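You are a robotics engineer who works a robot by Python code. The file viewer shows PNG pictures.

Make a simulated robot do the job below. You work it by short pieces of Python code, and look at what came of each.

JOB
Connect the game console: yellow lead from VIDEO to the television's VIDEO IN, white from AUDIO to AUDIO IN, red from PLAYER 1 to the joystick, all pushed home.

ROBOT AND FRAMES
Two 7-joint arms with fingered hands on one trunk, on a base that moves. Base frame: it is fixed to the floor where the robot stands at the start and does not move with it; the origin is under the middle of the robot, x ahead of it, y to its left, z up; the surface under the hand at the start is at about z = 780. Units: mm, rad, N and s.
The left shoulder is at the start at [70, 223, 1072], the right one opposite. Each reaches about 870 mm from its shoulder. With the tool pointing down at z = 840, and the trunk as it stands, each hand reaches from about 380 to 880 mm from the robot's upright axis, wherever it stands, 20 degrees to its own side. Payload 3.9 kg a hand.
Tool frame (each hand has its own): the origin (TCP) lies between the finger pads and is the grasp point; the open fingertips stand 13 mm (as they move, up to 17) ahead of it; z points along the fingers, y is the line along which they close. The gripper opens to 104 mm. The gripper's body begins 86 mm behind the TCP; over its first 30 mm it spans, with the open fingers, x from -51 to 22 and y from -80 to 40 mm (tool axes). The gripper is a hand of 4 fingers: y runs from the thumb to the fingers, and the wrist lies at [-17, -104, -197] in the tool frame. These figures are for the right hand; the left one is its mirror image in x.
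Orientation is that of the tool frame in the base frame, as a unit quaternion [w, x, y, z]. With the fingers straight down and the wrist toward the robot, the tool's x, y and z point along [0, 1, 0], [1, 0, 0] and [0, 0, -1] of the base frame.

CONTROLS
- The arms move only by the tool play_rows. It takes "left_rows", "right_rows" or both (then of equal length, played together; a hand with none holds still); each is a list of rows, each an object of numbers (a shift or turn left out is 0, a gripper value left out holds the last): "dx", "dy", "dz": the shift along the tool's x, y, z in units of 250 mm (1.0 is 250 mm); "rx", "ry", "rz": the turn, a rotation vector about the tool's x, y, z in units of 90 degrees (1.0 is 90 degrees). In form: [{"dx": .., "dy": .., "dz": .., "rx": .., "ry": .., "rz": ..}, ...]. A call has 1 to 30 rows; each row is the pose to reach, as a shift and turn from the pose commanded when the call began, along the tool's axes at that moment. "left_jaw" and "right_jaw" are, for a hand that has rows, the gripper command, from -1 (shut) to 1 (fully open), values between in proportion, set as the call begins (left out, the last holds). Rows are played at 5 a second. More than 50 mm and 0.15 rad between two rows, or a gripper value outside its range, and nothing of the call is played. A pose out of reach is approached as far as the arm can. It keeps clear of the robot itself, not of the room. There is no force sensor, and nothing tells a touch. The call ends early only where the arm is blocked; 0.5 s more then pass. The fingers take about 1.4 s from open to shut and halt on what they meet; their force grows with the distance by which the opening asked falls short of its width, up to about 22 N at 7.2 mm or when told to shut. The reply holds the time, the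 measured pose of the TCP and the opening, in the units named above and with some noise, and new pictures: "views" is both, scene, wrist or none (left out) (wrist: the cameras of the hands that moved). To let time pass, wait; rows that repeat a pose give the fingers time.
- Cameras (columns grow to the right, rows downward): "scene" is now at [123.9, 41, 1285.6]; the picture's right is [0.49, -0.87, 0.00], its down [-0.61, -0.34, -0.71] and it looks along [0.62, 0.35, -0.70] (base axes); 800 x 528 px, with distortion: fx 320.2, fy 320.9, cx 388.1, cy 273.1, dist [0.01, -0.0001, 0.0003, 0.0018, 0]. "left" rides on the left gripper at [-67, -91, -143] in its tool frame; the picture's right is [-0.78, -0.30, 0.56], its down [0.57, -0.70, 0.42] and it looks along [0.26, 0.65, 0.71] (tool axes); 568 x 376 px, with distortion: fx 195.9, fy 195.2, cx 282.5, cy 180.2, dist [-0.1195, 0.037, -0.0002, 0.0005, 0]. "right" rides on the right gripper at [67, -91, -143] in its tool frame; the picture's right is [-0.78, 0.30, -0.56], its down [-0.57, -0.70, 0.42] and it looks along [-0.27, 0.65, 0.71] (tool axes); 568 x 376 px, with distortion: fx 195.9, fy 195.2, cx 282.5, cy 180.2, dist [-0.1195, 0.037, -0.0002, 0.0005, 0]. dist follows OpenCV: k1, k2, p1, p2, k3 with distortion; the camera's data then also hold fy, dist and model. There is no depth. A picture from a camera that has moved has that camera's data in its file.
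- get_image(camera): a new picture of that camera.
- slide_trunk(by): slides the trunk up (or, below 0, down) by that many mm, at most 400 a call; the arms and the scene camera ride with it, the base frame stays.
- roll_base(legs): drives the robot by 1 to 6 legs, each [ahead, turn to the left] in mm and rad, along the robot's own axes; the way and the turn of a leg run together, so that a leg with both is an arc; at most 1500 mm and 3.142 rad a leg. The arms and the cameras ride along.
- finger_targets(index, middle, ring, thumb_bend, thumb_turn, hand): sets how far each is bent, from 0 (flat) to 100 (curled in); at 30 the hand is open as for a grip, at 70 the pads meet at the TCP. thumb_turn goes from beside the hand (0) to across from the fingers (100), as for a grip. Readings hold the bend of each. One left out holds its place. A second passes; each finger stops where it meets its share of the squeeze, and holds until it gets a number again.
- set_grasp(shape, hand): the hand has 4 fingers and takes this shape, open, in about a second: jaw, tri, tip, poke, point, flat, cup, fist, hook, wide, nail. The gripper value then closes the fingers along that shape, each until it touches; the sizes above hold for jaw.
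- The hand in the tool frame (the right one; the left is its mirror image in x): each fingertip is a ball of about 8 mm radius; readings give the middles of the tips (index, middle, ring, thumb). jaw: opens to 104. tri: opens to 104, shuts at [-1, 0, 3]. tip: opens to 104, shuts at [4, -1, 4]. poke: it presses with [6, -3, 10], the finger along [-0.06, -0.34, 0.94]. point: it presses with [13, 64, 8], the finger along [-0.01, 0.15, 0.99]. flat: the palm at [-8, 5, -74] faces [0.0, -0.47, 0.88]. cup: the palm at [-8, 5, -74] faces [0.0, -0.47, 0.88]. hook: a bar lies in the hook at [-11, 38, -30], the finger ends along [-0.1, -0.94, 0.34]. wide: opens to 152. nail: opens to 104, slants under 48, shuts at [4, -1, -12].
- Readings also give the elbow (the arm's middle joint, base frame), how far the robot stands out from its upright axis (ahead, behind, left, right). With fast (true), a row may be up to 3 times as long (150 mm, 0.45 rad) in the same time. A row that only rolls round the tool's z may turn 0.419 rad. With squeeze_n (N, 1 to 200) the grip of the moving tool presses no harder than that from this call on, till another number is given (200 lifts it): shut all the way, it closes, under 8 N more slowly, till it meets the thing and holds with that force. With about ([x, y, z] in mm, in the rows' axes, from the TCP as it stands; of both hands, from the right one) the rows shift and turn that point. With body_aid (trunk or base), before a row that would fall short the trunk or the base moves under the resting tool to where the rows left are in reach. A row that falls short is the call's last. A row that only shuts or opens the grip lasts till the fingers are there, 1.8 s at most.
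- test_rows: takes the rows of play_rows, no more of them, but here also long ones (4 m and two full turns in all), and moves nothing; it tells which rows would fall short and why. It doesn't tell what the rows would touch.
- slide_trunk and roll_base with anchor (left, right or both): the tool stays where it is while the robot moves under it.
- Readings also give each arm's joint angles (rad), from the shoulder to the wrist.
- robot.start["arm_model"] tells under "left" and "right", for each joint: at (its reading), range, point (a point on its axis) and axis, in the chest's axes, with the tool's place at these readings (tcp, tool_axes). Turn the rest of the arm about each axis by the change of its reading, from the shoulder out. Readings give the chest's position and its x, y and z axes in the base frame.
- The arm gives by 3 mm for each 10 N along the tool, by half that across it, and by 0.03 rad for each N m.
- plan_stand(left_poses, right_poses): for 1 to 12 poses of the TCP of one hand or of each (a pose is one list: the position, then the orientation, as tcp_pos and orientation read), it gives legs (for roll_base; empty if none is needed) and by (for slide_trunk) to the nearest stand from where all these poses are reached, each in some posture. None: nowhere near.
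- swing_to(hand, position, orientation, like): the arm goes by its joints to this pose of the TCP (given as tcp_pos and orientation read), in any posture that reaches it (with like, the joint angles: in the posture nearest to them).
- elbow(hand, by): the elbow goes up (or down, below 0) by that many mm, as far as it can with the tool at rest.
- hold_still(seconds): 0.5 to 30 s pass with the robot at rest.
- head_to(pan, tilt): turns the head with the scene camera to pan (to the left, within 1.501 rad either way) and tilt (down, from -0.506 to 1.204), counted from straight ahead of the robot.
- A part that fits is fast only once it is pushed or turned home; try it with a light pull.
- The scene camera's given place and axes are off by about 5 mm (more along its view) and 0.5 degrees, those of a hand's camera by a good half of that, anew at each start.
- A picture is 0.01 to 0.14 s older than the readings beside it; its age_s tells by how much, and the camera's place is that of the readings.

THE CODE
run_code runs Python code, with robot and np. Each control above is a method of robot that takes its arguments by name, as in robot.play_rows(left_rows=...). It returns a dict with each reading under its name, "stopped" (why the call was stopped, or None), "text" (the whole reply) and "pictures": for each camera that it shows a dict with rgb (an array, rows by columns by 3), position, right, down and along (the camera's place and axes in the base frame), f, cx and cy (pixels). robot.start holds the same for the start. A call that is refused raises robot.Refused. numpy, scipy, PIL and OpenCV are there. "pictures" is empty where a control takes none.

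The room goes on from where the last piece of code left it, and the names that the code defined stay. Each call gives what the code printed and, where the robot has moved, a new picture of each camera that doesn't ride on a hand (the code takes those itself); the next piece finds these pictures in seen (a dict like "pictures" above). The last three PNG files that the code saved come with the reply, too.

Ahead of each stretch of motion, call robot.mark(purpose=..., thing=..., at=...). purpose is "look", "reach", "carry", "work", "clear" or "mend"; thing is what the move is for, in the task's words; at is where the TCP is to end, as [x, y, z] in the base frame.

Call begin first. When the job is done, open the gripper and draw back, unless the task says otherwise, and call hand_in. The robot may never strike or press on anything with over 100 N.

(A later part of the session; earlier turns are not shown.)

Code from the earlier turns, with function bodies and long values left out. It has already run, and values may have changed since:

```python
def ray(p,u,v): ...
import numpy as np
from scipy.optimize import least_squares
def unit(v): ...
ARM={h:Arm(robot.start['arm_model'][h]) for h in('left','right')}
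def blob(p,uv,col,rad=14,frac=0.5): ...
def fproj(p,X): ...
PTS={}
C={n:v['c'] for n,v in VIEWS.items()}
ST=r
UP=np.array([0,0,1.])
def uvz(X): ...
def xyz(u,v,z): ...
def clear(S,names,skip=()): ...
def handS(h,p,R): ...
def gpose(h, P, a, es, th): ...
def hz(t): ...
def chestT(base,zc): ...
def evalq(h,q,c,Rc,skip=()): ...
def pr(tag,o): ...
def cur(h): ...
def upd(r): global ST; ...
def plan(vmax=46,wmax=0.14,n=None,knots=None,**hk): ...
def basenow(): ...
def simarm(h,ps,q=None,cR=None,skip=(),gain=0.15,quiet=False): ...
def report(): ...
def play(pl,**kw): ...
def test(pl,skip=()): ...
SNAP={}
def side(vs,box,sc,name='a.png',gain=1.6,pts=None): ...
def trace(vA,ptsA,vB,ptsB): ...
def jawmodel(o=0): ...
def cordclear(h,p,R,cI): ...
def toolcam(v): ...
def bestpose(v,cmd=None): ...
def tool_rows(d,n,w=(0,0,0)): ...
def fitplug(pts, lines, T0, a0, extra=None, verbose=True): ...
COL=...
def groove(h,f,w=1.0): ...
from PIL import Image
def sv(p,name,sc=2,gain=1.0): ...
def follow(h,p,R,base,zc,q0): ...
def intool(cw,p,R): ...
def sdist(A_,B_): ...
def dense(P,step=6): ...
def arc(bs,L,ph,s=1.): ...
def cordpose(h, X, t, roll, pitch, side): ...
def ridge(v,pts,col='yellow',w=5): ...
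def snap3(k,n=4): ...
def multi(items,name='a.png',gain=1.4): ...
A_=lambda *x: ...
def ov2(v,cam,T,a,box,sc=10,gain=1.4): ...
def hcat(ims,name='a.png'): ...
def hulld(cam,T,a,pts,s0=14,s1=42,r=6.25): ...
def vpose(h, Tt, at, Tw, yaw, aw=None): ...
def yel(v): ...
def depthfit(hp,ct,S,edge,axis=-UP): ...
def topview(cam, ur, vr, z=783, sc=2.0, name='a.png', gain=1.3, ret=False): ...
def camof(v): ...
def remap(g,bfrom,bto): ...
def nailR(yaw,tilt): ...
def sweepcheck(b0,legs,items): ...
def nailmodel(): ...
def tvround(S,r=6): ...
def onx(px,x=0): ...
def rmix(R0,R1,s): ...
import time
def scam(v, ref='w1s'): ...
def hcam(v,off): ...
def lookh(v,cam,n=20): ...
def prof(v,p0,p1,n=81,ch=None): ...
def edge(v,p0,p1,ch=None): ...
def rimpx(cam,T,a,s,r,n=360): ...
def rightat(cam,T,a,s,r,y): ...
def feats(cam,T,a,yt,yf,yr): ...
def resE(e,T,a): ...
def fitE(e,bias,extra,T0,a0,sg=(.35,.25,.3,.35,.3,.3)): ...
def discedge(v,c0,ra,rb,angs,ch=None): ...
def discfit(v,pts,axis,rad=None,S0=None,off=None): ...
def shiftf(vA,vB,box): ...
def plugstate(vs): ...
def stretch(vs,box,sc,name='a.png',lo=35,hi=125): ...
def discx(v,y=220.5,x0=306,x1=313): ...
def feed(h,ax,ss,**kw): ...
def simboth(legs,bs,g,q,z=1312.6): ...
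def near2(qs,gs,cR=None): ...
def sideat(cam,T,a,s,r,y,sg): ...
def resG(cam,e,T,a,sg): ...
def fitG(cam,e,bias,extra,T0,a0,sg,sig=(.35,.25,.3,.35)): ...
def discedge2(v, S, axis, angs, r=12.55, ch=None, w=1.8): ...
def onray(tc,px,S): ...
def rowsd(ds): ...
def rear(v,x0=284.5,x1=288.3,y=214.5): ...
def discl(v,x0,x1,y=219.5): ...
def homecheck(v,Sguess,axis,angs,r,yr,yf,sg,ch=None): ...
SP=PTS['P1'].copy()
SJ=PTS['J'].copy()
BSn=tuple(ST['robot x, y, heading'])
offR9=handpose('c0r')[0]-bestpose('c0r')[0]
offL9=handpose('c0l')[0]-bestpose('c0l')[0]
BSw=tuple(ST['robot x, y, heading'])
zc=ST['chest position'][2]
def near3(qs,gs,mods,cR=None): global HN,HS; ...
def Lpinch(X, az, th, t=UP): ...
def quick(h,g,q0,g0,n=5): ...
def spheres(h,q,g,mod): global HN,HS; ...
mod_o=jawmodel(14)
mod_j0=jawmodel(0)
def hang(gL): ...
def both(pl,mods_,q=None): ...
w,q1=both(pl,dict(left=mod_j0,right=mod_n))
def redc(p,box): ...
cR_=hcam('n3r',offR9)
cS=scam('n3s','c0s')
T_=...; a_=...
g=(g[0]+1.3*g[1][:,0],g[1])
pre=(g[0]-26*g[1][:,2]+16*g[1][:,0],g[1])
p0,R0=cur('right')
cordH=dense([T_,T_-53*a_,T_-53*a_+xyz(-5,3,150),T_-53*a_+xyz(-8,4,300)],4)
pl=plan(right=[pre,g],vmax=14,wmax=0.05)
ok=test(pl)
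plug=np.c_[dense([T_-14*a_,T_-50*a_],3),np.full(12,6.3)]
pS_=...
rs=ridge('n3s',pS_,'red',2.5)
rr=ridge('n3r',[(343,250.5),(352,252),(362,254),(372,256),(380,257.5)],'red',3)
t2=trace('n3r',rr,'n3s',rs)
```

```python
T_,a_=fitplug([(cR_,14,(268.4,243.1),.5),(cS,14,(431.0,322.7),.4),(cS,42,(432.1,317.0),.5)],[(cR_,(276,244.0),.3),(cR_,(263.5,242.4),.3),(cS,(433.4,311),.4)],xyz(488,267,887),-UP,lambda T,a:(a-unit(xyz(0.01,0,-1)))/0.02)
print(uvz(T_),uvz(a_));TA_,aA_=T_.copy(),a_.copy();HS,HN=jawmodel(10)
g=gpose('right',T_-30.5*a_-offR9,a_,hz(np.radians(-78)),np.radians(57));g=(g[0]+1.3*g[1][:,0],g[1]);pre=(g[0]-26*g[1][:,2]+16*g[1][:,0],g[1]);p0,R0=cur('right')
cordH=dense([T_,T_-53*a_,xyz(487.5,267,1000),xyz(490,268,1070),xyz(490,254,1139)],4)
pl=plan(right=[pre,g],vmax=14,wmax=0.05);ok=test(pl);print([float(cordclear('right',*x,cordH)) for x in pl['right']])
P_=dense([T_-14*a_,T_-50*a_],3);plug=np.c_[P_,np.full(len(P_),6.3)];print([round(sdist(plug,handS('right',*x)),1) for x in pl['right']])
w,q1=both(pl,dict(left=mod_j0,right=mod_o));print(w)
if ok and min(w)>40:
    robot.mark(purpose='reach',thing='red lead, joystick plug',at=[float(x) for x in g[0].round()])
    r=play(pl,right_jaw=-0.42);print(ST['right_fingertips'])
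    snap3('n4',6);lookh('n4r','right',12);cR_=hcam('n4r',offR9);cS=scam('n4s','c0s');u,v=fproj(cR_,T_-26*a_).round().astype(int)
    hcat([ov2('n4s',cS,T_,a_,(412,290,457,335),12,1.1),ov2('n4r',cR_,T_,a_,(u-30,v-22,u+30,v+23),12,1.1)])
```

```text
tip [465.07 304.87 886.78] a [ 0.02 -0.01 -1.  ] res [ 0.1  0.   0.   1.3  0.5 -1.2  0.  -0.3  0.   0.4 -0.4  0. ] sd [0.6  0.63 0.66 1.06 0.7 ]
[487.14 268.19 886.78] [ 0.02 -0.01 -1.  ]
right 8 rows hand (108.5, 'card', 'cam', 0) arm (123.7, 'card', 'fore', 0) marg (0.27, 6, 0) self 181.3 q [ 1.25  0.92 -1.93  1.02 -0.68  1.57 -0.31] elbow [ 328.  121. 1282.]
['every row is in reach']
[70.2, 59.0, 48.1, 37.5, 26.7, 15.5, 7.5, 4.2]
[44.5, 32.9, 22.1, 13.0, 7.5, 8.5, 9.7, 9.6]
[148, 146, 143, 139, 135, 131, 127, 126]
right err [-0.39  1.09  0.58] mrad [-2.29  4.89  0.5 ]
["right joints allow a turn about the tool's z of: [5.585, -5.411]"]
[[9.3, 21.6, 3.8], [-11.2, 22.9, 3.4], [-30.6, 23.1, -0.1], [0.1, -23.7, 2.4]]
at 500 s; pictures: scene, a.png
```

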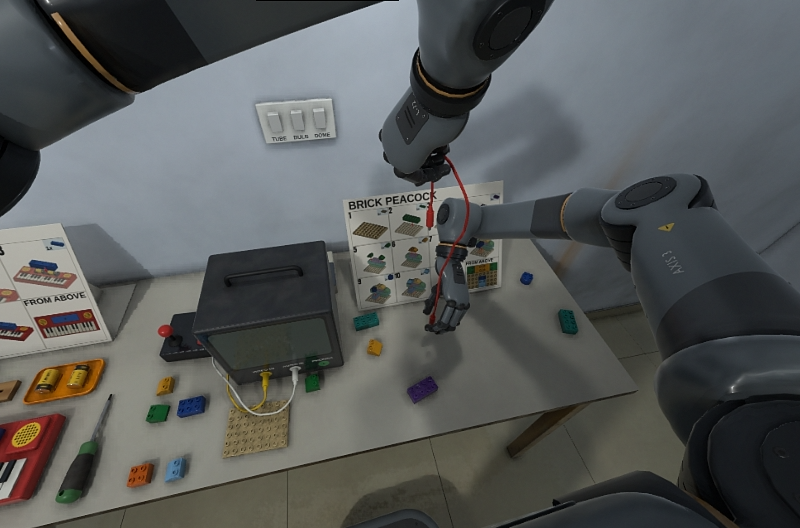

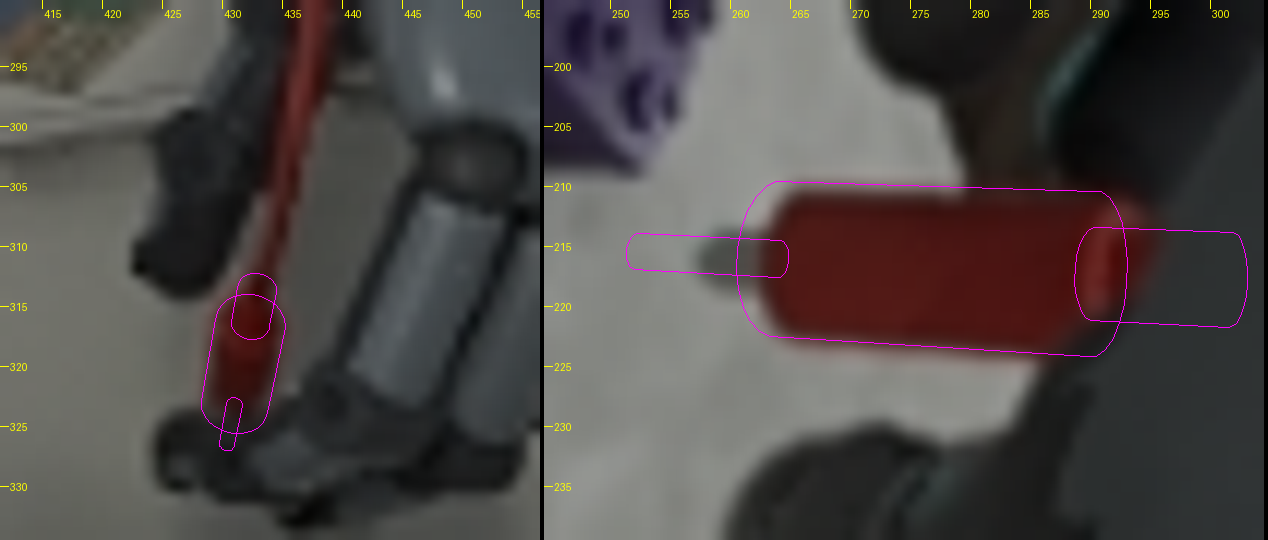

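```python
lookh('n5r','right',24);tcR=toolcam('n5r');bp=bestpose('n5r');hp=(bp[0]+offR9,bp[1]);ft=np.array(ST['right_fingertips'])
v='n5r'
E={}
E['tip']=edge(v,(254.5,216.1),(260,216.1));E['btop']=edge(v,(260.3,211.5),(260.3,216));E['bbot']=edge(v,(260.3,216.3),(260.3,221))
E['front']=edge(v,(260.5,212.5),(266,212.5));E['front2']=edge(v,(260,220.6),(266,220.6))
for x in (267,272,277): E['top%d'%x]=edge(v,(x,207),(x,214));E['bot%d'%x]=edge(v,(x,220),(x,227))
E['bot283']=edge(v,(283,221),(283,227));E['rear']=edge(v,(286.5,216.5),(290.6,216.5))
for k in E: print(k,E[k].round(2))
cSr=intool(cS,*hp);print(fproj(cSr,ft).round(1))
multi([('n5r',(250,203,302,230),22,np.array(list(E.values())))],'a.png',1.3);multi([('n4s',(418,298,458,338),20,fproj(cSr,ft))],'b.png',1.6)
```

```text
tip [257.32 216.1 ]
btop [260.3  213.57]
bbot [260.3  218.94]
front [263.56 212.5 ]
front2 [262.93 220.6 ]
top267 [267.   210.29]
bot267 [267.   223.15]
top272 [272.   210.39]
bot272 [272.   223.51]
top277 [277.   210.45]
bot277 [277.   223.66]
bot283 [283.   224.36]
rear [289.64 216.5 ]
[[439.3 327.4]
 [433.2 327.9]
 [427.9 327. ]
 [426.8 310.9]]
at 500 s; pictures: a.png, b.png
```

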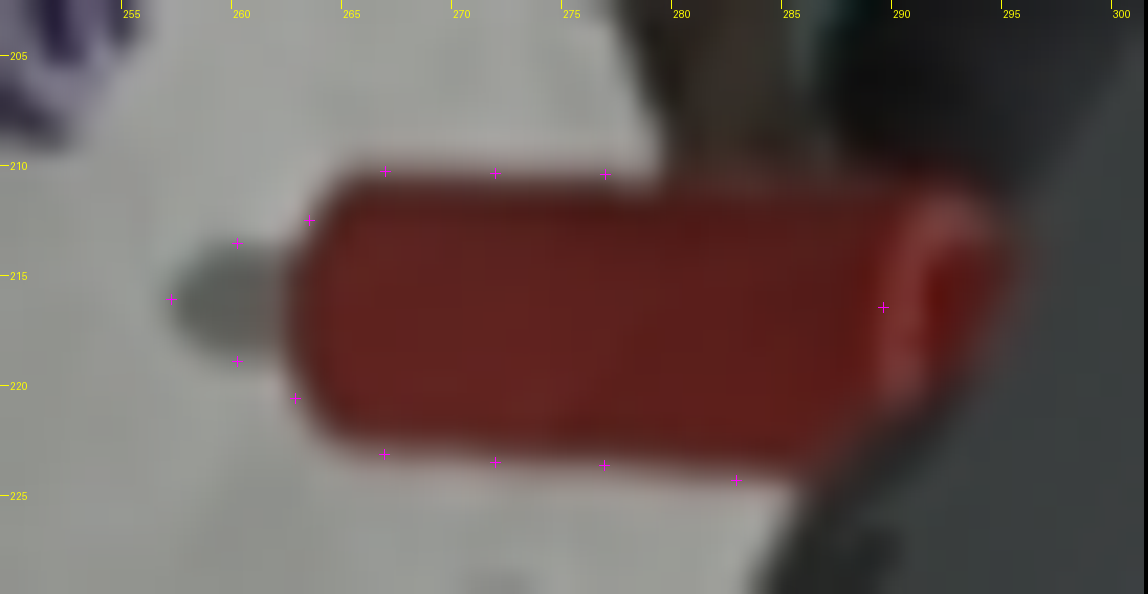

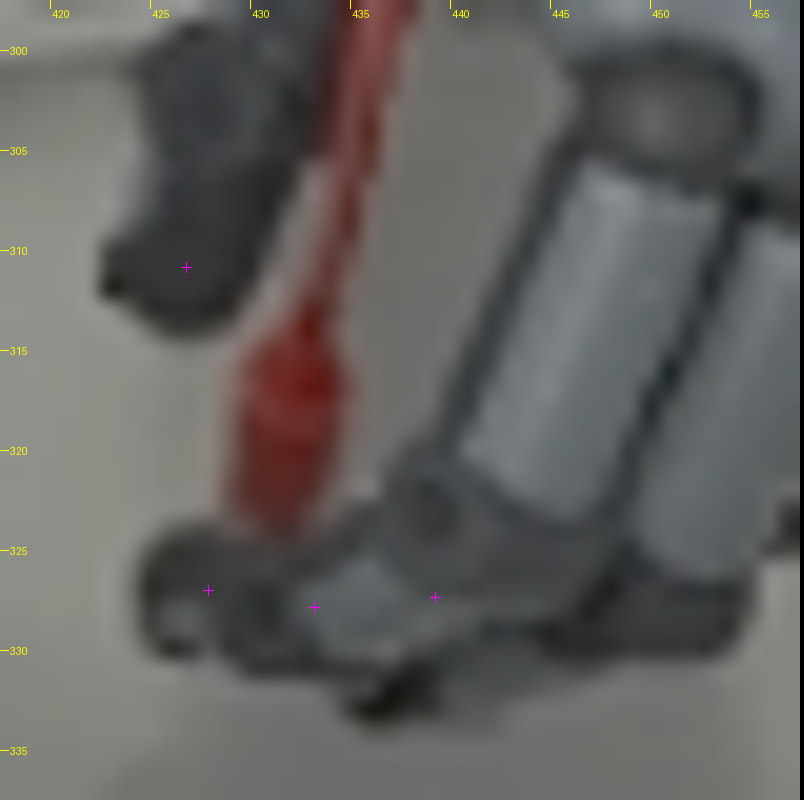

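```python
def fitR(cam,body,barrel,rear,T0,a0,extra,rb=None,Lb=None,R_=6.25):
    e1=unit(np.cross(a0,[0,1,0]));e2=np.cross(a0,e1)
    def un(x): return x[:3],unit(a0+x[3]*e1+x[4]*e2),(rb or x[5]),(Lb or x[6])
    def f(x):
        T,a,r_,L_=un(x);r=list(hulld(cam,T,a,body,r=R_)/0.2)+list(hulld(cam,T,a,barrel,14-L_,14,r_)/0.2)
        for p in rear: r.append((p[0]-sideat(cam,T,a,42,R_,p[1],-1))/0.5)
        return np.r_[r,extra(T,a),(x[5]-2.7)/3,(x[6]-9)/10]
    s=least_squares(f,np.r_[T0,0,0,2.7,9],x_scale=[1,1,1,.02,.02,.3,1]);T,a,r_,L_=un(s.x)
    print(T.round(2),a.round(3),'th',np.degrees(np.arctan2(a[2],abs(a[0]))).round(1),'rb',round(r_,2),'Lb',round(L_,2),'res',s.fun.round(1),'sd',(np.sqrt(np.diag(np.linalg.inv(s.jac.T@s.jac)))*[1,1,1,57,57,1,1]).round(1));return T,a
body=[E[k] for k in E if k[:3] in('top','bot','fro')];barrel=[E['tip'],E['btop'],E['bbot']]
aP=hp[1].T@aA_
ex=lambda T,a:np.r_[(fproj(cSr,T-42*a)-[432.0,316.7])/0.5,(fproj(cSr,T-14*a)-[431.0,322.6])/0.6,(a-aP)/0.025]
Tt,at=fitR(tcR,body,barrel,[E['rear']],hp[1].T@(TA_-hp[0]),aP,ex)
print('point 30.5',Tt-30.5*at,'by readings',hp[1].T@(TA_-30.5*aA_-hp[0]))
Image.fromarray(ov2('n5r',tcR,Tt,at,(248,203,304,230),20,1.1)).save('a.png')
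```

```text
[14.23  0.5  27.19] [ 0.55 -0.01  0.84] th 56.7 rb 2.63 Lb 8.26 res [-0.5  0.4 -0.6 -0.1 -0.3 -0.   0.3 -0.9  0.5 -0.   0.2 -0.2 -0.1  0.  -0.6 -0.4  0.9  0.2 -0.1 -0.1 -0.  -0.1] sd [0.4 0.5 0.7 0.9 0.7 0.1 0.4]
point 30.5 [-2.49  0.7   1.68] by readings [-0.67  0.4   2.28]
at 500 s; pictures: a.png
```

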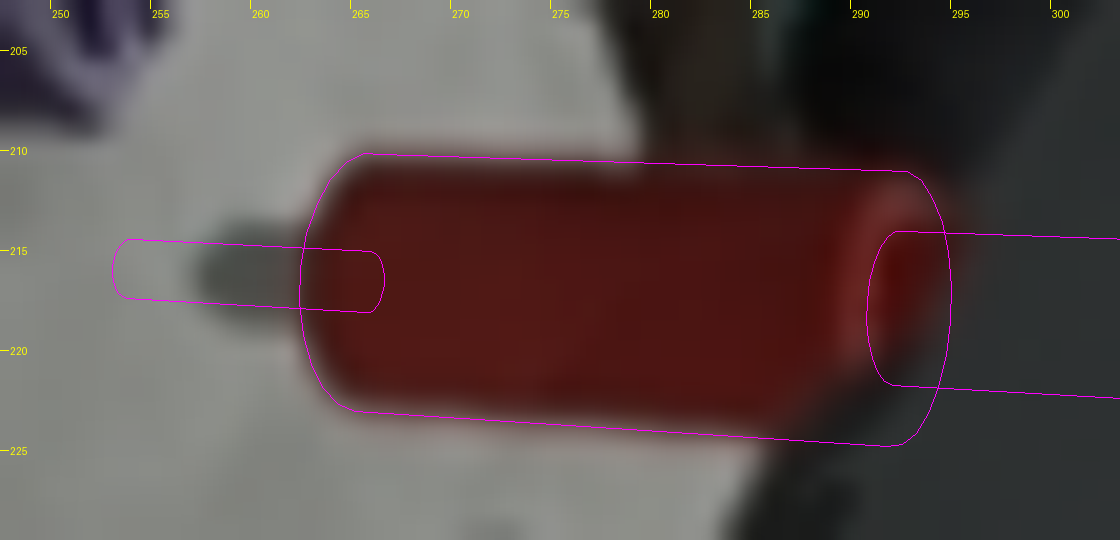

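```python
d=A_(-1.4,-0.5,-0.3)
r=upd(robot.play_rows(right_rows=tool_rows(d,1)*5,right_jaw=-1,squeeze_n=7));print(r['stopped'],ST['right_fingertips'],ST['right_width'],ST['right_bend'],ST['left_fingertips'])
lookh('n6r','right',10)
print('white was',SNAP['a4r']['st']['right_fingertips'],SNAP['a5r']['st']['right_fingertips'])
side(['a4r','n5r','n6r'],(245,197,303,237),9,'a.png',1.4)
```

```text
None [[7.4, 9.6, 4.0], [-10.8, 9.6, 4.2], [-30.3, 4.1, 0.2], [-0.4, -11.5, 3.3]] 5.4 [69.0, 68.0, 71.0, 67.0, 100.0] [[-7.3, 2.8, 3.6], [11.4, 3.8, 5.1], [29.6, 0.7, -0.3], [1.2, -6.2, 3.9]]
white was [[7.4, 8.5, 4.1], [-10.9, 8.2, 3.8], [-30.5, 3.8, 0.7], [-0.5, -16.1, 2.4]] [[7.7, 9.7, 3.7], [-11.2, 7.4, 4.3], [-28.9, 2.8, 1.0], [-0.7, -11.7, 3.0]]
at 502 s; pictures: scene, a.png
```

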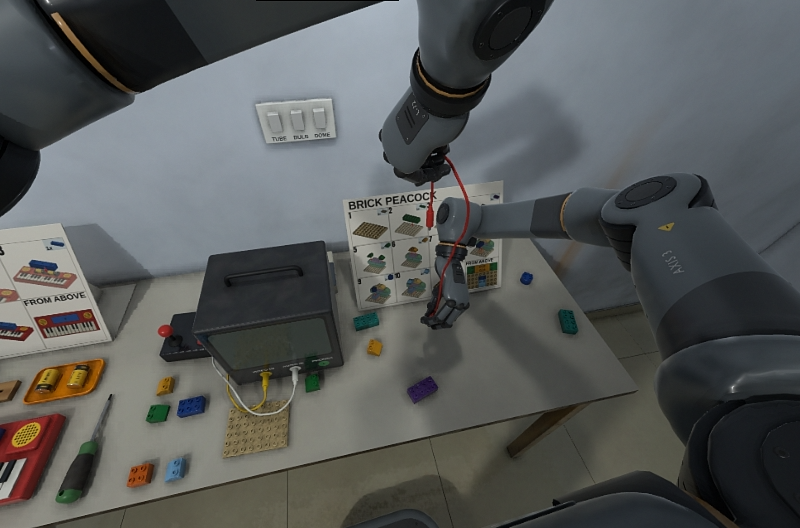

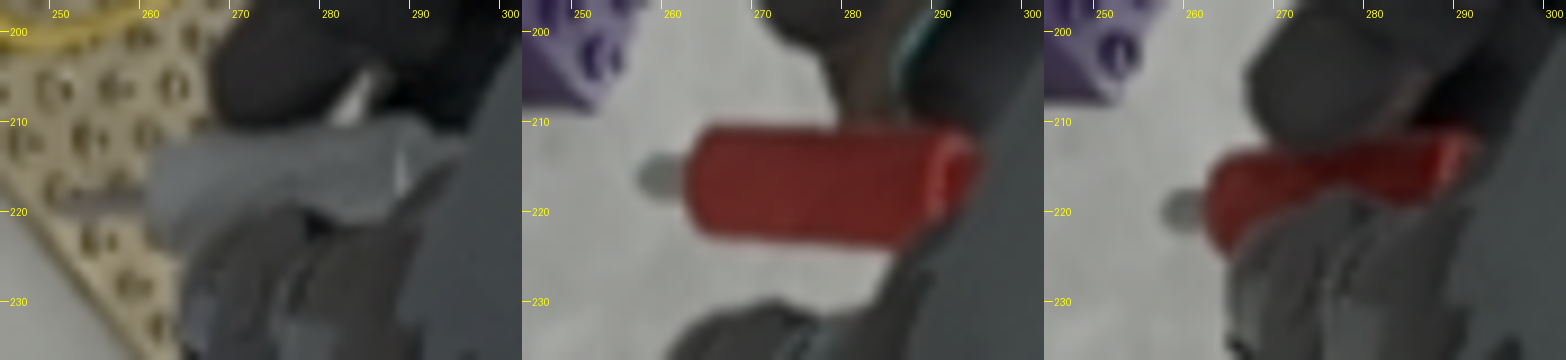

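```python
lookh('n6r','right',24);lookh('n6s','scene',16);cS=scam('n6s','c0s');bp=bestpose('n6r');hp=(bp[0]+offR9,bp[1]);cSr=intool(cS,*hp);ft=np.array(ST['right_fingertips'])
v='n6r';E={}
E['tip']=edge(v,(254.5,219.9),(260,219.9));E['btop']=edge(v,(260.3,215),(260.3,219.8));E['bbot']=edge(v,(260.3,220),(260.3,225))
E['front']=edge(v,(260.5,215.3),(266,215.3));E['front2']=edge(v,(260,223.8),(265,223.8));E['top266']=edge(v,(266.5,211),(266.5,216))
E['top286']=edge(v,(287,208),(287,214),0);E['rear']=edge(v,(285.5,215),(289.4,215))
for k in E: print(k,E[k].round(2))
multi([('n6r',(250,203,302,230),22,np.array(list(E.values())))],'a.png',1.5);multi([('n6s',(418,298,458,338),20,fproj(cSr,ft))],'b.png',1.6)
```

```text
Traceback (most recent call last):
  File "code407", line 6, in <module>
    E['top286']=edge(v,(287,208),(287,214),0);E['rear']=edge(v,(285.5,215),(289.4,215))
                ~~~~^^^^^^^^^^^^^^^^^^^^^^^^^
  File "code307", line 6, in edge
    P,y=prof(v,p0,p1,ch=ch);g=np.abs(np.gradient(y));i=g.argmax();w=np.clip(g-0.6*g[i],0,None);m=np.abs(np.arange(len(g))-i)<25;w=w*m;return (P*w[:,None]).sum(0)/w.sum()
        ~~~~^^^^^^^^^^^^^^^
  File "code307", line 3, in prof
    a=SNAP[v]['f'] if 'f' in SNAP[v] else SNAP[v]['p']['rgb'].astype(float);g=a.mean(2) if ch is None else ch(a)
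                                                                                                           ~~^^^
TypeError: 'int' object is not callable
at 502 s; pictures: none, as the robot has not moved
```

```python
redch=lambda a:a[...,0]-a[...,1]
E['top286']=edge(v,(287,208),(287,214),redch);E['rear']=edge(v,(285.5,215),(289.4,215))
for k in E: print(k,E[k].round(2))
multi([('n6r',(250,203,302,230),22,np.array(list(E.values())))],'a.png',1.5);multi([('n6s',(418,298,458,338),20,fproj(cSr,ft))],'b.png',1.6)
```

```text
tip [257.56 219.9 ]
btop [260.3  217.49]
bbot [260.3  222.46]
front [262.92 215.3 ]
front2 [263.27 223.8 ]
top266 [266.5  213.02]
top286 [287.  211.4]
rear [288.38 215.  ]
at 502 s; pictures: a.png, b.png
```

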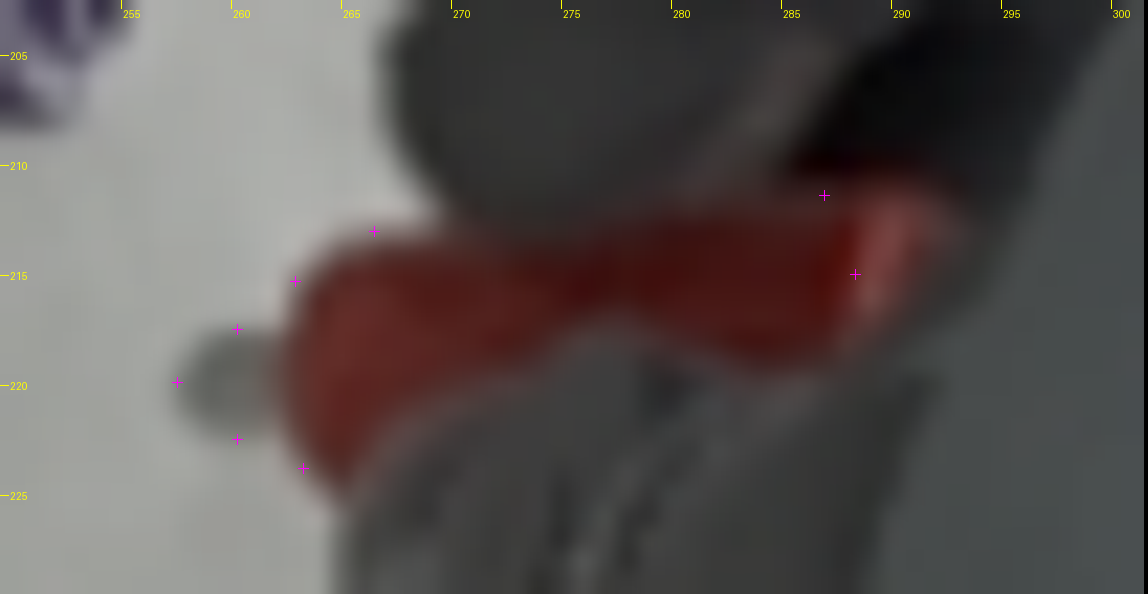

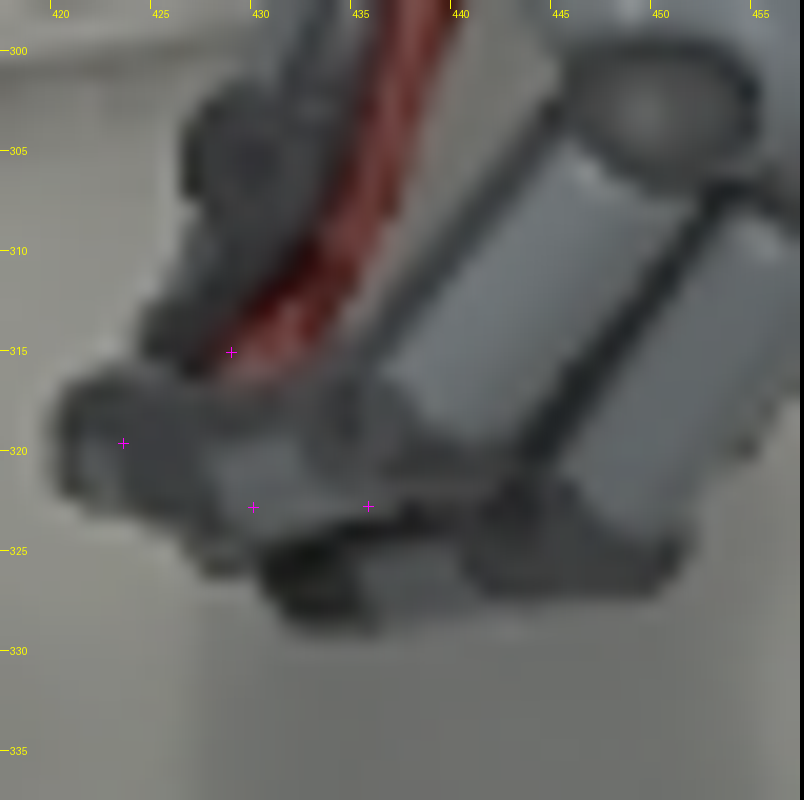

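```python
gr=groove('right',ft);aP=unit(A_(0.46,-0.12,0.88))
ex=lambda T,a:np.r_[gr(T,a)[:3],(fproj(cSr,T-42*a)-[430.5,316.3])/1.0]
Tt,at=fitR(tcR,[E[k] for k in('front','front2','top266','top286')],[E['tip'],E['btop'],E['bbot']],[E['rear']],A_(13,-3,29),aP,ex,rb=2.63,Lb=8.26)
Image.fromarray(ov2('n6r',tcR,Tt,at,(248,203,304,230),20,1.1)).save('a.png')
print('point30',Tt-30*at)
HS,HN=jawmodel(0);q0=np.array([1.2,0.86,-2.2,0.68,-1.2,1.45,-1.2])
for bs in (BSn,arc(BSn,25,0),arc(BSn,50,0)):
  print(np.round(bs,2),uvz(np.r_[bs[:2],0]).round())
  for yaw in (270,285,300):
    g=vpose('right',Tt,at,SJ-14*UP,yaw);print(' J',yaw,clear(handS('right',*g),HN,('joy',)),end='');pr('',follow('right',*g,bs,zc,q0)[:1])
```

```text
[10.73 -1.48 30.59] [ 0.46 -0.06  0.89] th 62.8 rb 2.63 Lb 8.26 res [ 0.4 -0.1  0.4 -0.2 -0.2 -1.2 -0.5  0.2  1.6 -0.7 -0.5  1.3  0.3  0.   0. ] sd [ 0.4  0.5  0.8  0.9  0.8  3.  10. ]
point30 [-2.95  0.31  3.96]
[ 38.5  565.5    1.13] [ 82. 561.   0.]
 J 270 (30.9, 'TV', 'index') None
 J 285 (30.8, 'knob', 'thumb') None
 J 300 (21.3, 'knob', 'thumb') (88.4, 'TV', 'fore') 150.6 0.37 6 [ 1.17  0.6  -2.18  0.45 -1.14  1.63 -1.18] [ 471.  741. 1222.]
[ 49.14 588.12   1.13] [ 94. 583.   0.]
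 J 270 (30.9, 'TV', 'index') (76.1, 'TV', 'fore') 158.3 0.29 6 [ 1.1   0.68 -2.26  0.4  -0.74  1.71 -0.93] [ 500.  737. 1213.]
 J 285 (30.8, 'knob', 'thumb') (87.9, 'card2', 'fore') 160.6 0.36 6 [ 1.16  0.7  -2.19  0.53 -0.98  1.65 -1.01] [ 501.  745. 1229.]
 J 300 (21.3, 'knob', 'thumb') (98.4, 'knob', 'fore') 164.2 0.42 6 [ 1.2   0.73 -2.12  0.69 -1.22  1.59 -1.07] [ 506.  747. 1245.]
[ 59.79 610.74   1.13] [107. 604.   0.]
 J 270 (30.9, 'TV', 'index') (83.4, 'TV', 'fore') 173.5 0.37 6 [ 1.13  0.83 -2.14  0.66 -0.88  1.63 -0.82] [ 535.  740. 1239.]
 J 285 (30.8, 'knob', 'thumb') (87.9, 'card2', 'fore') 172.4 0.41 6 [ 1.18  0.81 -2.14  0.75 -1.06  1.59 -0.92] [ 532.  750. 1249.]
 J 300 (21.3, 'knob', 'thumb') (98.4, 'knob', 'fore') 173.6 0.45 6 [ 1.2   0.82 -2.07  0.86 -1.29  1.56 -0.99] [ 533.  752. 1258.]
at 502 s; pictures: a.png
```

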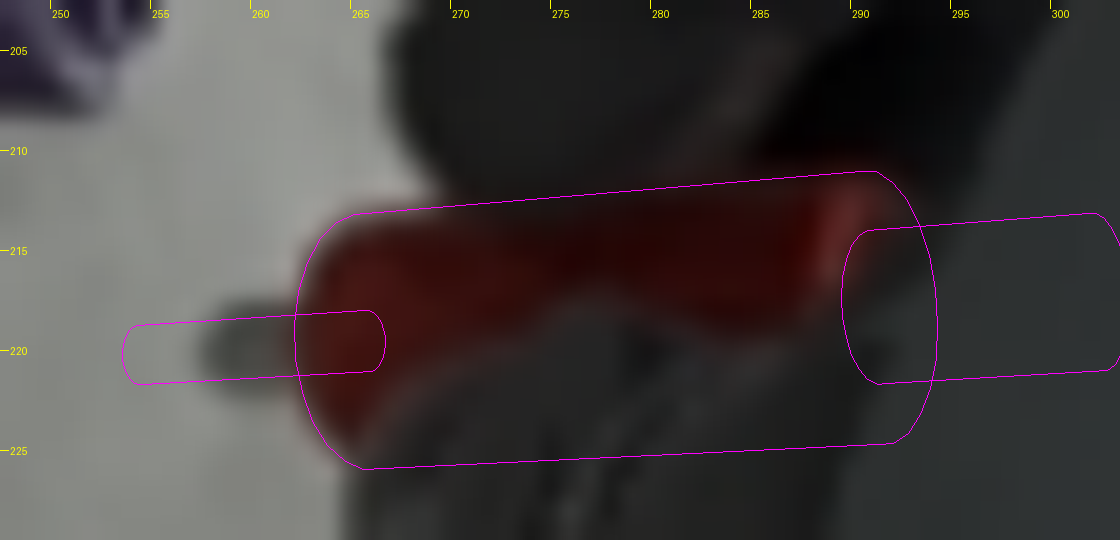

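```python
print([l for l in r['text'].split('\n') if l.startswith('stands')],{k:v for k,v in ST.items() if 'stand' in k})
TA1,aA1=Tt.copy(),at.copy()
def standxy(u,v,hd): p=xyz(u,v,0);return (p[0],p[1],hd)
HS,HN=jawmodel(0);t0=time.time()
def ikq(h,g,bs,q0,z=None):
    c_,R_=chestT(bs,z or zc);q,ok=ARM[h].ik(R_.T@(g[0]-c_),R_.T@g[1],np.array(q0,float),60)
    return (q,evalq(h,q,c_,R_)) if ok else (None,None)
for yaw in (270,280,290,300):
    g=vpose('right',Tt,at,SP-14*UP,yaw);print('P1 hand',yaw,clear(handS('right',*g),HN,('cons',)),clear(handS('right',*g),HN,('cons','wall')),clear(handS('right',*g),HN,('cons','TV','card')))
for u,v,hd in ((82,561,1.13),(105,590,1.13),(120,570,1.13),(110,620,1.0),(130,600,1.0),(130,640,0.9),(150,620,0.9),(150,580,1.1)):
    bs=standxy(u,v,hd);print(u,v,hd)
    for nm,S_,yaw,q0 in (('J',SJ,282,[1.16,0.7,-2.19,0.53,-0.98,1.65,-1.01]),('P1',SP,290,[1.3,1.3,-2.0,1.3,-1.2,1.3,-1.0])):
        g=vpose('right',Tt,at,S_-8*UP,yaw);print('   ',nm,end='');pr('',follow('right',*g,bs,zc,q0)[:1])
print(time.time()-t0)
```

```text
['stands out: [654.0, 237.0, 286.0, 461.0]'] {'stands out': [654.0, 237.0, 286.0, 461.0]}
P1 hand 270 (-26.8, 'wall', 'cam') (38.3, 'TV', 'ring') (-26.8, 'wall', 'cam')
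P1 hand 280 (-6.8, 'wall', 'cam') (40.0, 'TV', 'ring') (-6.8, 'wall', 'cam')
P1 hand 290 (16.7, 'wall', 'cam') (41.3, 'card', 'ring') (16.7, 'wall', 'cam')
P1 hand 300 (28.7, 'TV', 'wrist') (28.7, 'TV', 'wrist') (41.8, 'card', 'ring')
82 561 1.13
    J None
    P1 (39.4, 'TV', 'fore') 218.4 0.62 3 [ 0.92  1.35 -1.94  0.97 -1.41  1.38 -1.23] [ 564.  553. 1285.]
105 590 1.13
    J (88.3, 'card2', 'fore') 168.3 0.38 6 [ 1.19  0.77 -2.18  0.66 -0.98  1.63 -0.93] [ 524.  744. 1245.]
    P1 (43.2, 'TV', 'fore') 224.7 0.65 3 [ 0.88  1.45 -1.91  1.12 -1.47  1.34 -1.16] [ 585.  558. 1300.]
120 570 1.13
    J (88.3, 'card2', 'fore') 162.8 0.35 6 [ 1.19  0.71 -2.17  0.63 -0.96  1.65 -0.9 ] [ 531.  736. 1240.]
    P1 (43.4, 'wall', 'fore') 223.7 0.64 6 [ 0.91  1.44 -1.91  1.17 -1.48  1.37 -1.1 ] [ 602.  545. 1301.]
110 620 1.0
    J (88.3, 'card2', 'fore') 157.3 0.37 6 [ 1.23  0.65 -2.19  0.65 -1.01  1.64 -0.93] [ 523.  742. 1243.]
    P1 (42.5, 'TV', 'fore') 218.0 0.62 3 [ 0.98  1.36 -1.95  1.11 -1.52  1.37 -1.17] [ 583.  552. 1295.]
130 600 1.0
    J (88.3, 'card2', 'fore') 152.7 0.35 6 [ 1.24  0.61 -2.18  0.64 -1.    1.65 -0.89] [ 536.  735. 1240.]
    P1 (43.4, 'wall', 'fore') 217.3 0.62 6 [ 1.01  1.36 -1.95  1.18 -1.54  1.39 -1.09] [ 605.  537. 1298.]
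130 640 0.9
    J (88.3, 'card2', 'fore') 150.3 0.38 6 [ 1.27  0.58 -2.19  0.71 -1.04  1.63 -0.88] [ 538.  740. 1247.]
    P1 (43.4, 'wall', 'fore') 213.8 0.61 6 [ 1.03  1.31 -1.94  1.17 -1.59  1.4  -1.12] [ 594.  540. 1294.]
150 620 0.9
    J (88.4, 'card2', 'fore') 145.3 0.36 6 [ 1.28  0.53 -2.18  0.7  -1.02  1.65 -0.84] [ 551.  732. 1244.]
    P1 (43.4, 'wall', 'fore') 212.9 0.59 6 [ 1.06  1.3  -1.95  1.24 -1.59  1.42 -1.05] [ 616.  526. 1296.]
150 580 1.1
    J (88.3, 'card2', 'fore') 165.6 0.4 3 [ 1.24  0.74 -2.16  0.8  -0.98  1.6  -0.8 ] [ 567.  737. 1254.]
    P1 (43.4, 'wall', 'fore') 224.6 0.64 6 [ 0.93  1.47 -1.92  1.3  -1.52  1.36 -1.02] [ 630.  538. 1308.]
1.7308545112609863
at 502 s; pictures: none, as the robot has not moved
```

```python
from scipy.optimize import brentq
def caten(P,Q,Ln,n=30):
    d=Q-P;h=max(np.hypot(d[0],d[1]),1e-3);vv=d[2]
    if Ln<=np.linalg.norm(d)+0.5: return P+np.linspace(0,1,n)[:,None]*d
    k=np.sqrt(Ln**2-vv**2)/h;x=brentq(lambda x:np.sinh(x)/x-k,1e-5,30);a=h/(2*x);x0=h/2-a*np.arctanh(vv/Ln)
    s0=a*np.sinh(-x0/a);s=s0+np.linspace(0,Ln,n);xs=x0+a*np.arcsinh(s/a);zs=a*np.cosh((xs-x0)/a)-a*np.cosh(x0/a)
    return P+np.c_[xs*d[0]/h,xs*d[1]/h,zs]
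BSj=standxy(128,612,1.06);c,Rc=chestT(BSj,zc)
gJ=vpose('right',Tt,at,SJ-8*UP,284);qJ,eJ=ikq('right',gJ,BSj,[1.2,0.7,-2.19,0.65,-1.0,1.65,-0.93]);SRJ=spheres('right',qJ,gJ,mod_j0);print(qJ.round(2),eJ)
gJu=(gJ[0]+90*UP,gJ[1]);qJu,_=ikq('right',gJu,BSj,qJ);SRJ=np.vstack([SRJ,spheres('right',qJu,gJu,mod_j0)])
qLn=np.array(ST['left_joint angles']);gLr=remap(cur('left'),BSw,BSj);print(uvz(gLr[0]).round())
rng=np.random.default_rng(3);t0=time.time();out=[];Jt=SJ+72*UP
while time.time()-t0<55:
    X=xyz(rng.uniform(430,620),rng.uniform(790,960),rng.uniform(1060,1200));az=rng.uniform(0,110);roll=rng.uniform(-55,10);pitch=rng.uniform(5,50)
    gL=cordpose('left',X,hz(np.radians(az)),roll,pitch,-1);E_=X+gL[1][:,0]*35-20*UP;ch=np.linalg.norm(E_-Jt)
    if ch>305: continue
    q,ok=quick('left',gL,qLn,gLr,4)
    if not ok or q[5]<0.5: continue
    HS,HN=mod_j0;e=evalq('left',q,c,Rc);hl=clear(handS('left',*gL),HN)[0]
    if e['marg']<0.17 or e['self']<40 or hl<30 or e['arm'][0]<35: continue
    SL=spheres('left',q,gL,mod_j0);cB,_,_=hang(gL);j=min(sdist(SL,SRJ),sdist(cB,SRJ)+10)
    if j<30: continue
    cl=np.c_[caten(E_,Jt,335),np.full(30,2)];TB_=cB[-1,:3]
    for es in (-45,-25,-5,15):
        g=gpose('right',TB_+28*UP,-UP,hz(np.radians(es)),np.radians(57));q2,ok2=quick('right',g,qJu,gJu,3)
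        if not ok2: continue
        SR=spheres('right',q2,g,mod_o);e2=evalq('right',q2,c,Rc);hc=min(clear(handS('right',*g),HN)[0],e2['arm'][0]);lr=sdist(SL,SR);b=sdist(cl,SR)
        out.append((round(min(b+10,lr,hc,j,e2['marg']*200,e['marg']*250)),uvz(X).round().tolist(),round(az),round(roll),round(pitch),es,'LR',round(lr),'cord',round(b),'J',round(j),'ch',round(ch),hc,e['marg'],e['self'],e2['marg']))
print(len(out))
for x in sorted(out,key=lambda x:-x[0])[:22]: print(x)
```

```text
[ 1.25  0.75 -2.18  0.82 -1.03  1.59 -0.86] {'arm': (89.2, 'card2', 'fore'), 'self': 167.3, 'marg': 0.38, 'j': 3, 'elbow': array([ 551.,  747., 1259.])}
[ 565.  926. 1306.]
1694
(50, [486.0, 845.0, 1077.0], 27, -16, 38, 15, 'LR', 53, 'cord', 40, 'J', 62, 'ch', 240, 74.5, 0.35, 62.6, 0.29)
(50, [506.0, 838.0, 1147.0], 8, -18, 40, -5, 'LR', 51, 'cord', 40, 'J', 58, 'ch', 276, 93.6, 0.5, 80.1, 0.27)
(49, [450.0, 902.0, 1111.0], 24, -5, 48, -5, 'LR', 53, 'cord', 39, 'J', 104, 'ch', 297, 127.9, 0.23, 53.0, 0.29)
(49, [475.0, 884.0, 1093.0], 21, -17, 49, -5, 'LR', 49, 'cord', 44, 'J', 116, 'ch', 260, 101.9, 0.4, 66.5, 0.29)
(48, [492.0, 837.0, 1141.0], 9, -25, 45, -5, 'LR', 48, 'cord', 40, 'J', 79, 'ch', 277, 100.8, 0.5, 72.5, 0.3)
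(47, [486.0, 845.0, 1077.0], 27, -16, 38, -5, 'LR', 47, 'cord', 40, 'J', 62, 'ch', 240, 79.6, 0.35, 62.6, 0.38)
(47, [437.0, 910.0, 1062.0], 32, -15, 41, -5, 'LR', 47, 'cord', 38, 'J', 127, 'ch', 283, 111.7, 0.33, 80.8, 0.34)
(47, [449.0, 903.0, 1066.0], 36, -8, 40, -5, 'LR', 47, 'cord', 40, 'J', 83, 'ch', 274, 103.5, 0.22, 76.8, 0.33)
(47, [502.0, 796.0, 1136.0], 23, -32, 38, 15, 'LR', 47, 'cord', 38, 'J', 70, 'ch', 269, 73.7, 0.48, 57.8, 0.28)
(46, [498.0, 839.0, 1144.0], 4, -18, 36, -5, 'LR', 53, 'cord', 36, 'J', 65, 'ch', 282, 86.6, 0.54, 90.0, 0.3)
(46, [498.0, 839.0, 1144.0], 4, -18, 36, 15, 'LR', 56, 'cord', 42, 'J', 65, 'ch', 282, 94.4, 0.54, 90.0, 0.23)
(46, [527.0, 847.0, 1114.0], 10, -19, 34, -5, 'LR', 51, 'cord', 40, 'J', 46, 'ch', 242, 92.3, 0.54, 113.3, 0.29)
(46, [473.0, 816.0, 1162.0], 5, -34, 50, 15, 'LR', 49, 'cord', 36, 'J', 94, 'ch', 304, 100.8, 0.37, 60.1, 0.24)
(46, [498.0, 831.0, 1152.0], 17, -21, 31, 15, 'LR', 52, 'cord', 37, 'J', 72, 'ch', 288, 98.6, 0.41, 90.2, 0.23)
(46, [520.0, 811.0, 1126.0], 16, -42, 33, 15, 'LR', 46, 'cord', 37, 'J', 57, 'ch', 254, 78.1, 0.69, 125.4, 0.27)
(46, [495.0, 855.0, 1134.0], 7, -4, 28, 15, 'LR', 52, 'cord', 41, 'J', 46, 'ch', 284, 96.6, 0.38, 82.0, 0.24)
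(45, [498.0, 839.0, 1144.0], 4, -18, 36, -25, 'LR', 47, 'cord', 35, 'J', 65, 'ch', 282, 82.8, 0.54, 90.0, 0.44)
(45, [527.0, 847.0, 1114.0], 10, -19, 34, -25, 'LR', 45, 'cord', 39, 'J', 46, 'ch', 242, 89.6, 0.54, 113.3, 0.41)
(45, [466.0, 926.0, 1066.0], 30, -20, 34, -5, 'LR', 45, 'cord', 39, 'J', 125, 'ch', 271, 97.4, 0.46, 134.7, 0.25)
(45, [488.0, 854.0, 1165.0], 10, -30, 40, -5, 'LR', 45, 'cord', 37, 'J', 92, 'ch', 303, 121.7, 0.52, 107.6, 0.27)
(45, [450.0, 902.0, 1111.0], 24, -5, 48, -25, 'LR', 45, 'cord', 38, 'J', 104, 'ch', 297, 133.5, 0.23, 53.0, 0.47)
(45, [492.0, 922.0, 1089.0], 12, -17, 36, -25, 'LR', 45, 'cord', 38, 'J', 108, 'ch', 268, 88.3, 0.59, 137.5, 0.38)
at 502 s; pictures: none, as the robot has not moved
```

```python
bs0=tuple(ST['robot x, y, heading']);dd=np.array(BSj[:2])-bs0[:2];ang=np.arctan2(dd[1],dd[0]);ph=2*(BSj[2]-ang);Lg=np.linalg.norm(dd)*(ph/2)/np.sin(ph/2)
legs=[(0,BSj[2]-ph-bs0[2]),(Lg,ph)];print(np.round(legs,3))
c,Rc=basenow();HS,HN=mod_j0
gJh=vpose('right',Tt,at,xyz(645,790,1100),280);gRide=remap(gJh,BSj,bs0);p0,R0=cur('right');print(uvz(gRide[0]).round(),uvz(p0).round())
ks=[(p0+xyz(-6,-40,55),rmix(R0,gRide[1],0.25)),(p0+xyz(-22,-95,140),rmix(R0,gRide[1],0.7)),gRide]
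pl=plan(right=ks,vmax=26,wmax=0.08);ok=test(pl);w,q1=both(pl,dict(left=mod_j0,right=mod_j0));print(w)
q=np.array(ST['right_joint angles']);wb=[];cB=hang(cur('left'))[0]
for b in pl['right']:
    q=simarm('right',[b],q,quiet=True);wb.append(round(sdist(cB,spheres('right',q,b,mod_j0))))
print(wb)
sweepcheck(bs0,legs,[('right',q,gRide,bs0),('left',np.array(ST['left_joint angles']),cur('left'),bs0)])
gL=cur('left');E_=gL[0]+gL[1][:,0]*35-20*UP;cl=caten(E_,gRide[0]+50*UP,335);print(uvz(cl[cl[:,2].argmin()]).round())
```

```text
[[  0.     0.62]
 [203.98   0.31]]
[ 446.  153. 1132.] [488. 266. 920.]
right 13 rows hand (116.7, 'card', 'cam', 0) arm (132.4, 'card', 'fore', 0) marg (0.03, 6, 9) self 182.3 q [ 1.85  1.25 -2.18  1.4  -1.03  1.98 -0.67] elbow [ 282.   81. 1435.]
['every row is in reach']
[126, 123, 119, 115, 111, 105, 100, 95, 88, 80, 73, 70, 69]
[80, 80, 81, 84, 87, 91, 94, 96, 93, 88, 84, 80, 78]
[ 80.54 620.03   1.06] {'right': (72.9, 'handle', 'index'), 'left': (242.0, 'handle', 'ring')}
[ 459.  219. 1086.]
at 502 s; pictures: scene
```

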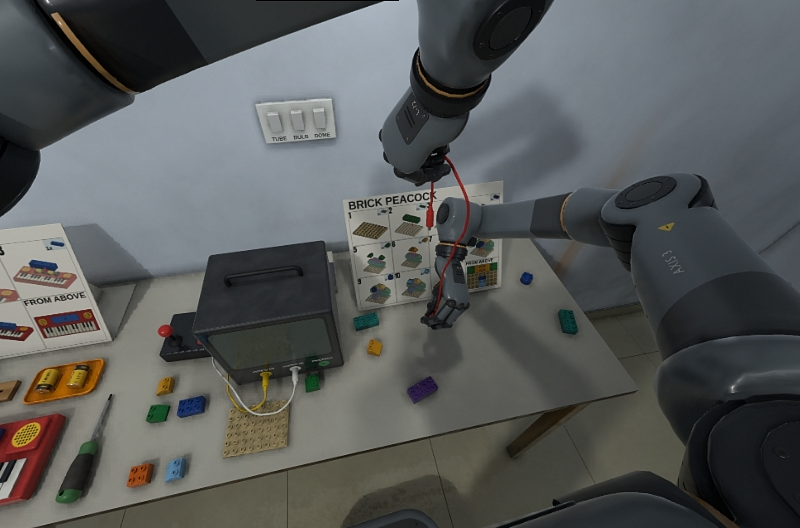

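```python
q2=q.copy();q2[5]-=0.36;Rr_=Rc@ARM['right'].fk(q2)[1];gRide=(xyz(450,150,1122),Rr_);print(uvz(Rr_@at).round(2))
ks=[(p0+xyz(-6,-40,55),rmix(R0,gRide[1],0.25)),(p0+xyz(-22,-95,135),rmix(R0,gRide[1],0.7)),gRide]
pl=plan(right=ks,vmax=26,wmax=0.08);ok=test(pl);w,q1=both(pl,dict(left=mod_j0,right=mod_j0));print(w)
sweepcheck(bs0,legs,[('right',q1['right'],gRide,bs0),('left',np.array(ST['left_joint angles']),cur('left'),bs0)])
if ok and min(w)>40:
    robot.mark(purpose='carry',thing='red lead to the joystick',at=[float(x) for x in gRide[0].round()])
    pl['right']=[(p0,R0)]*2+pl['right']
    r=play(pl,right_jaw=-1,squeeze_n=13);report();print(ST['right_fingertips'],ST['left_fingertips'])
    snap3('n7',4);lookh('n7r','right',12)
    sv(SNAP['n7l']['p'],'a.png',2,1.2);side(['n6r','n7r'],(245,197,303,237),10,'b.png',1.4)
```

```text
[ 0.34  0.1  -0.94]
right 12 rows hand (118.6, 'card', 'cam', 0) arm (135.1, 'card', 'fore', 0) marg (0.25, 6, 11) self 183.1 q [ 1.72  1.55 -1.89  1.67 -1.21  1.76 -0.57] elbow [ 222.   22. 1420.]
['every row is in reach']
[125, 122, 119, 113, 108, 101, 95, 83, 74, 70, 69, 68]
[ 80.54 620.03   1.06] {'right': (60.0, 'handle', 'index'), 'left': (242.0, 'handle', 'ring')}
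right err [0.67 1.43 0.7 ] mrad [-3.81 -3.97 -1.86]
["right joints allow a turn about the tool's z of: [3.84, -2.269]"]
left [ 478.6  338.5 1306.3] w 0.1 q [ 1.87  0.42 -1.12  1.43 -1.79  1.66 -0.04] elbow [291.9, 696.6, 1434.2] arm (385.0, 'TV', 'upper') hand (297.1, 'TV', 'ring')
right [ 437.8  185.6 1122.7] w 3.0 q [ 1.73  1.55 -1.89  1.68 -1.21  1.75 -0.56] elbow [222.1, 21.4, 1422.1] arm (309.1, 'wall', 'fore') hand (279.6, 'wall', 'cam')
t 505.2 chest [-43.9, 457.8, 1313.6] [-45.0, 460.3, 0.132]
[[6.6, 7.5, 3.4], [-10.8, 9.6, 4.2], [-29.9, 1.5, 0.4], [1.0, -10.8, 2.7]] [[-7.3, 2.8, 3.6], [11.4, 3.8, 5.1], [29.6, 0.7, -0.3], [1.2, -6.2, 3.9]]
at 505 s; pictures: scene, a.png, b.png
```

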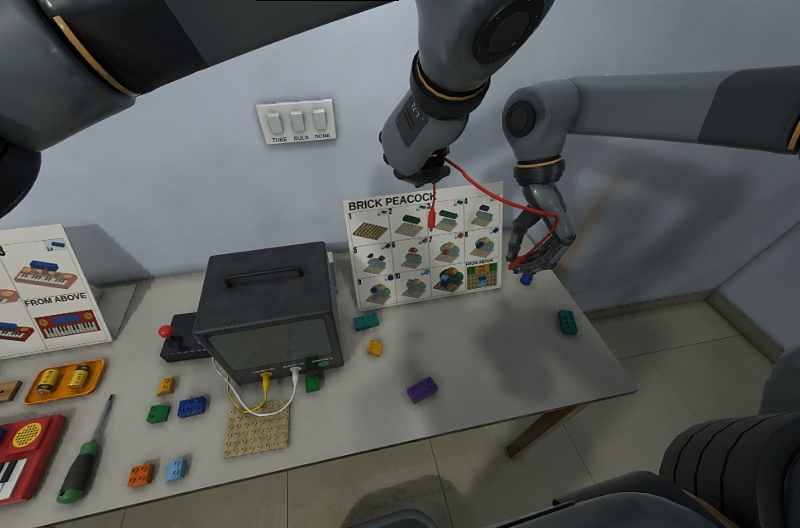

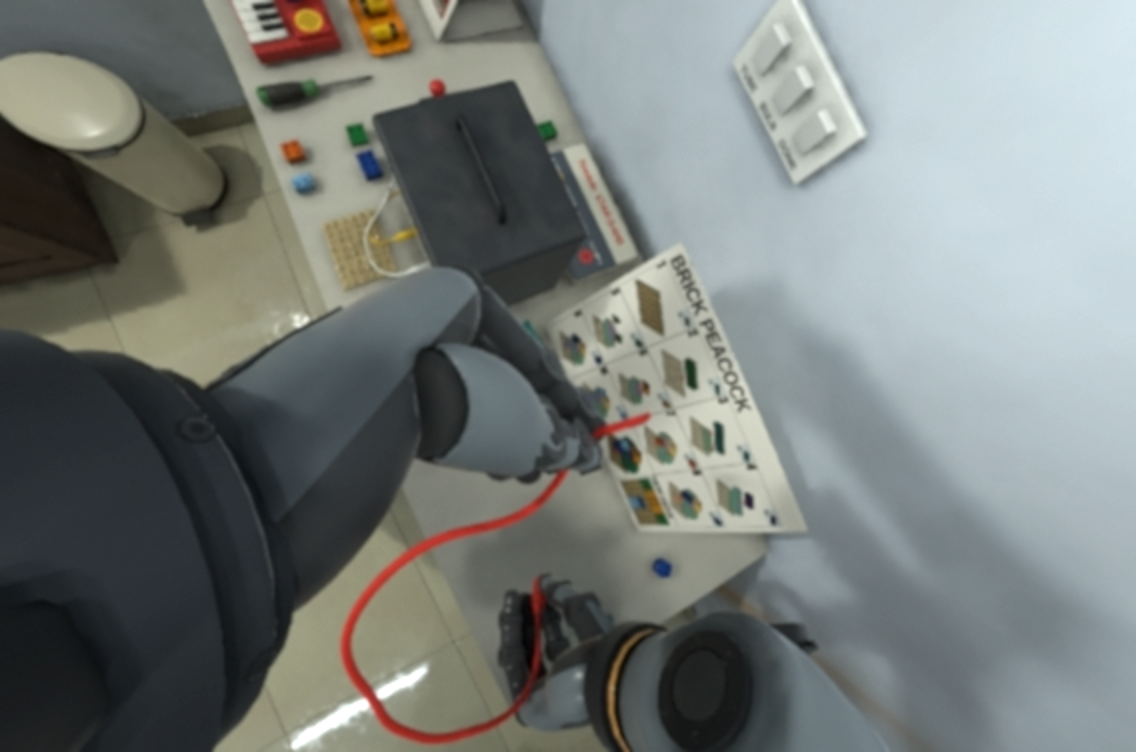

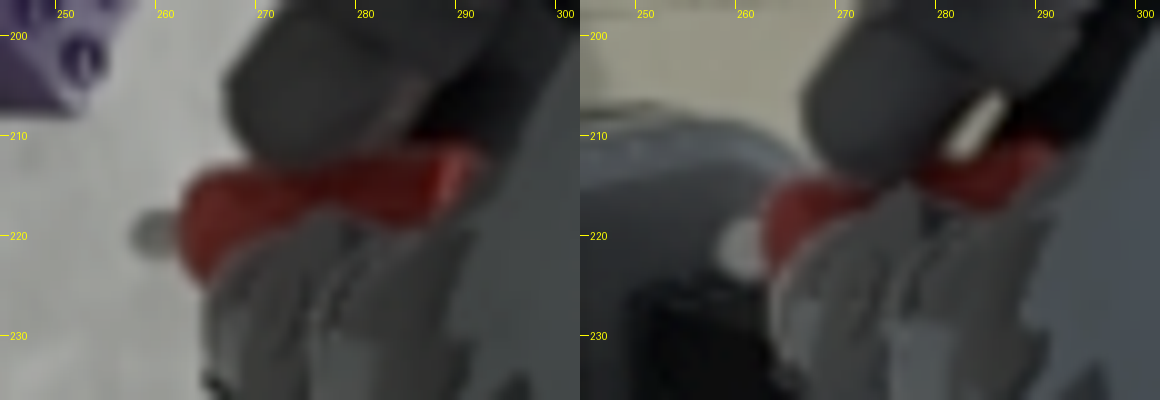

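```python
lookh('n8l','left',20);lookh('n8s','scene',20);lookh('n8r','right',24);ft=np.array(ST['right_fingertips'])
bp=bestpose('n8r');hp=(bp[0]+offR9,bp[1]);cSr=intool(scam('n8s','c0s'),*hp);cLr=intool(hcam('n8l',offL9),*hp)
print(cSr['position'].round(),cLr['position'].round(),fproj(cSr,ft).round(1),fproj(cLr,ft).round(1))
multi([('n8l',(245,278,305,338),14,fproj(cLr,ft)),('n8s',(498,240,543,285),18,fproj(cSr,ft))],'a.png',1.6)
multi([('n8r',(250,200,302,232),22,fproj(tcR,ft))],'b.png',1.5)
```

```text
[-526.  -99. -242.] [-188. -233. -266.] [[520.9 261.8]
 [520.6 267.4]
 [516.4 268.4]
 [511.2 257.2]] [[272.2 299.8]
 [263.2 300.4]
 [255.4 298.1]
 [272.9 291.8]]
at 505 s; pictures: a.png, b.png
```

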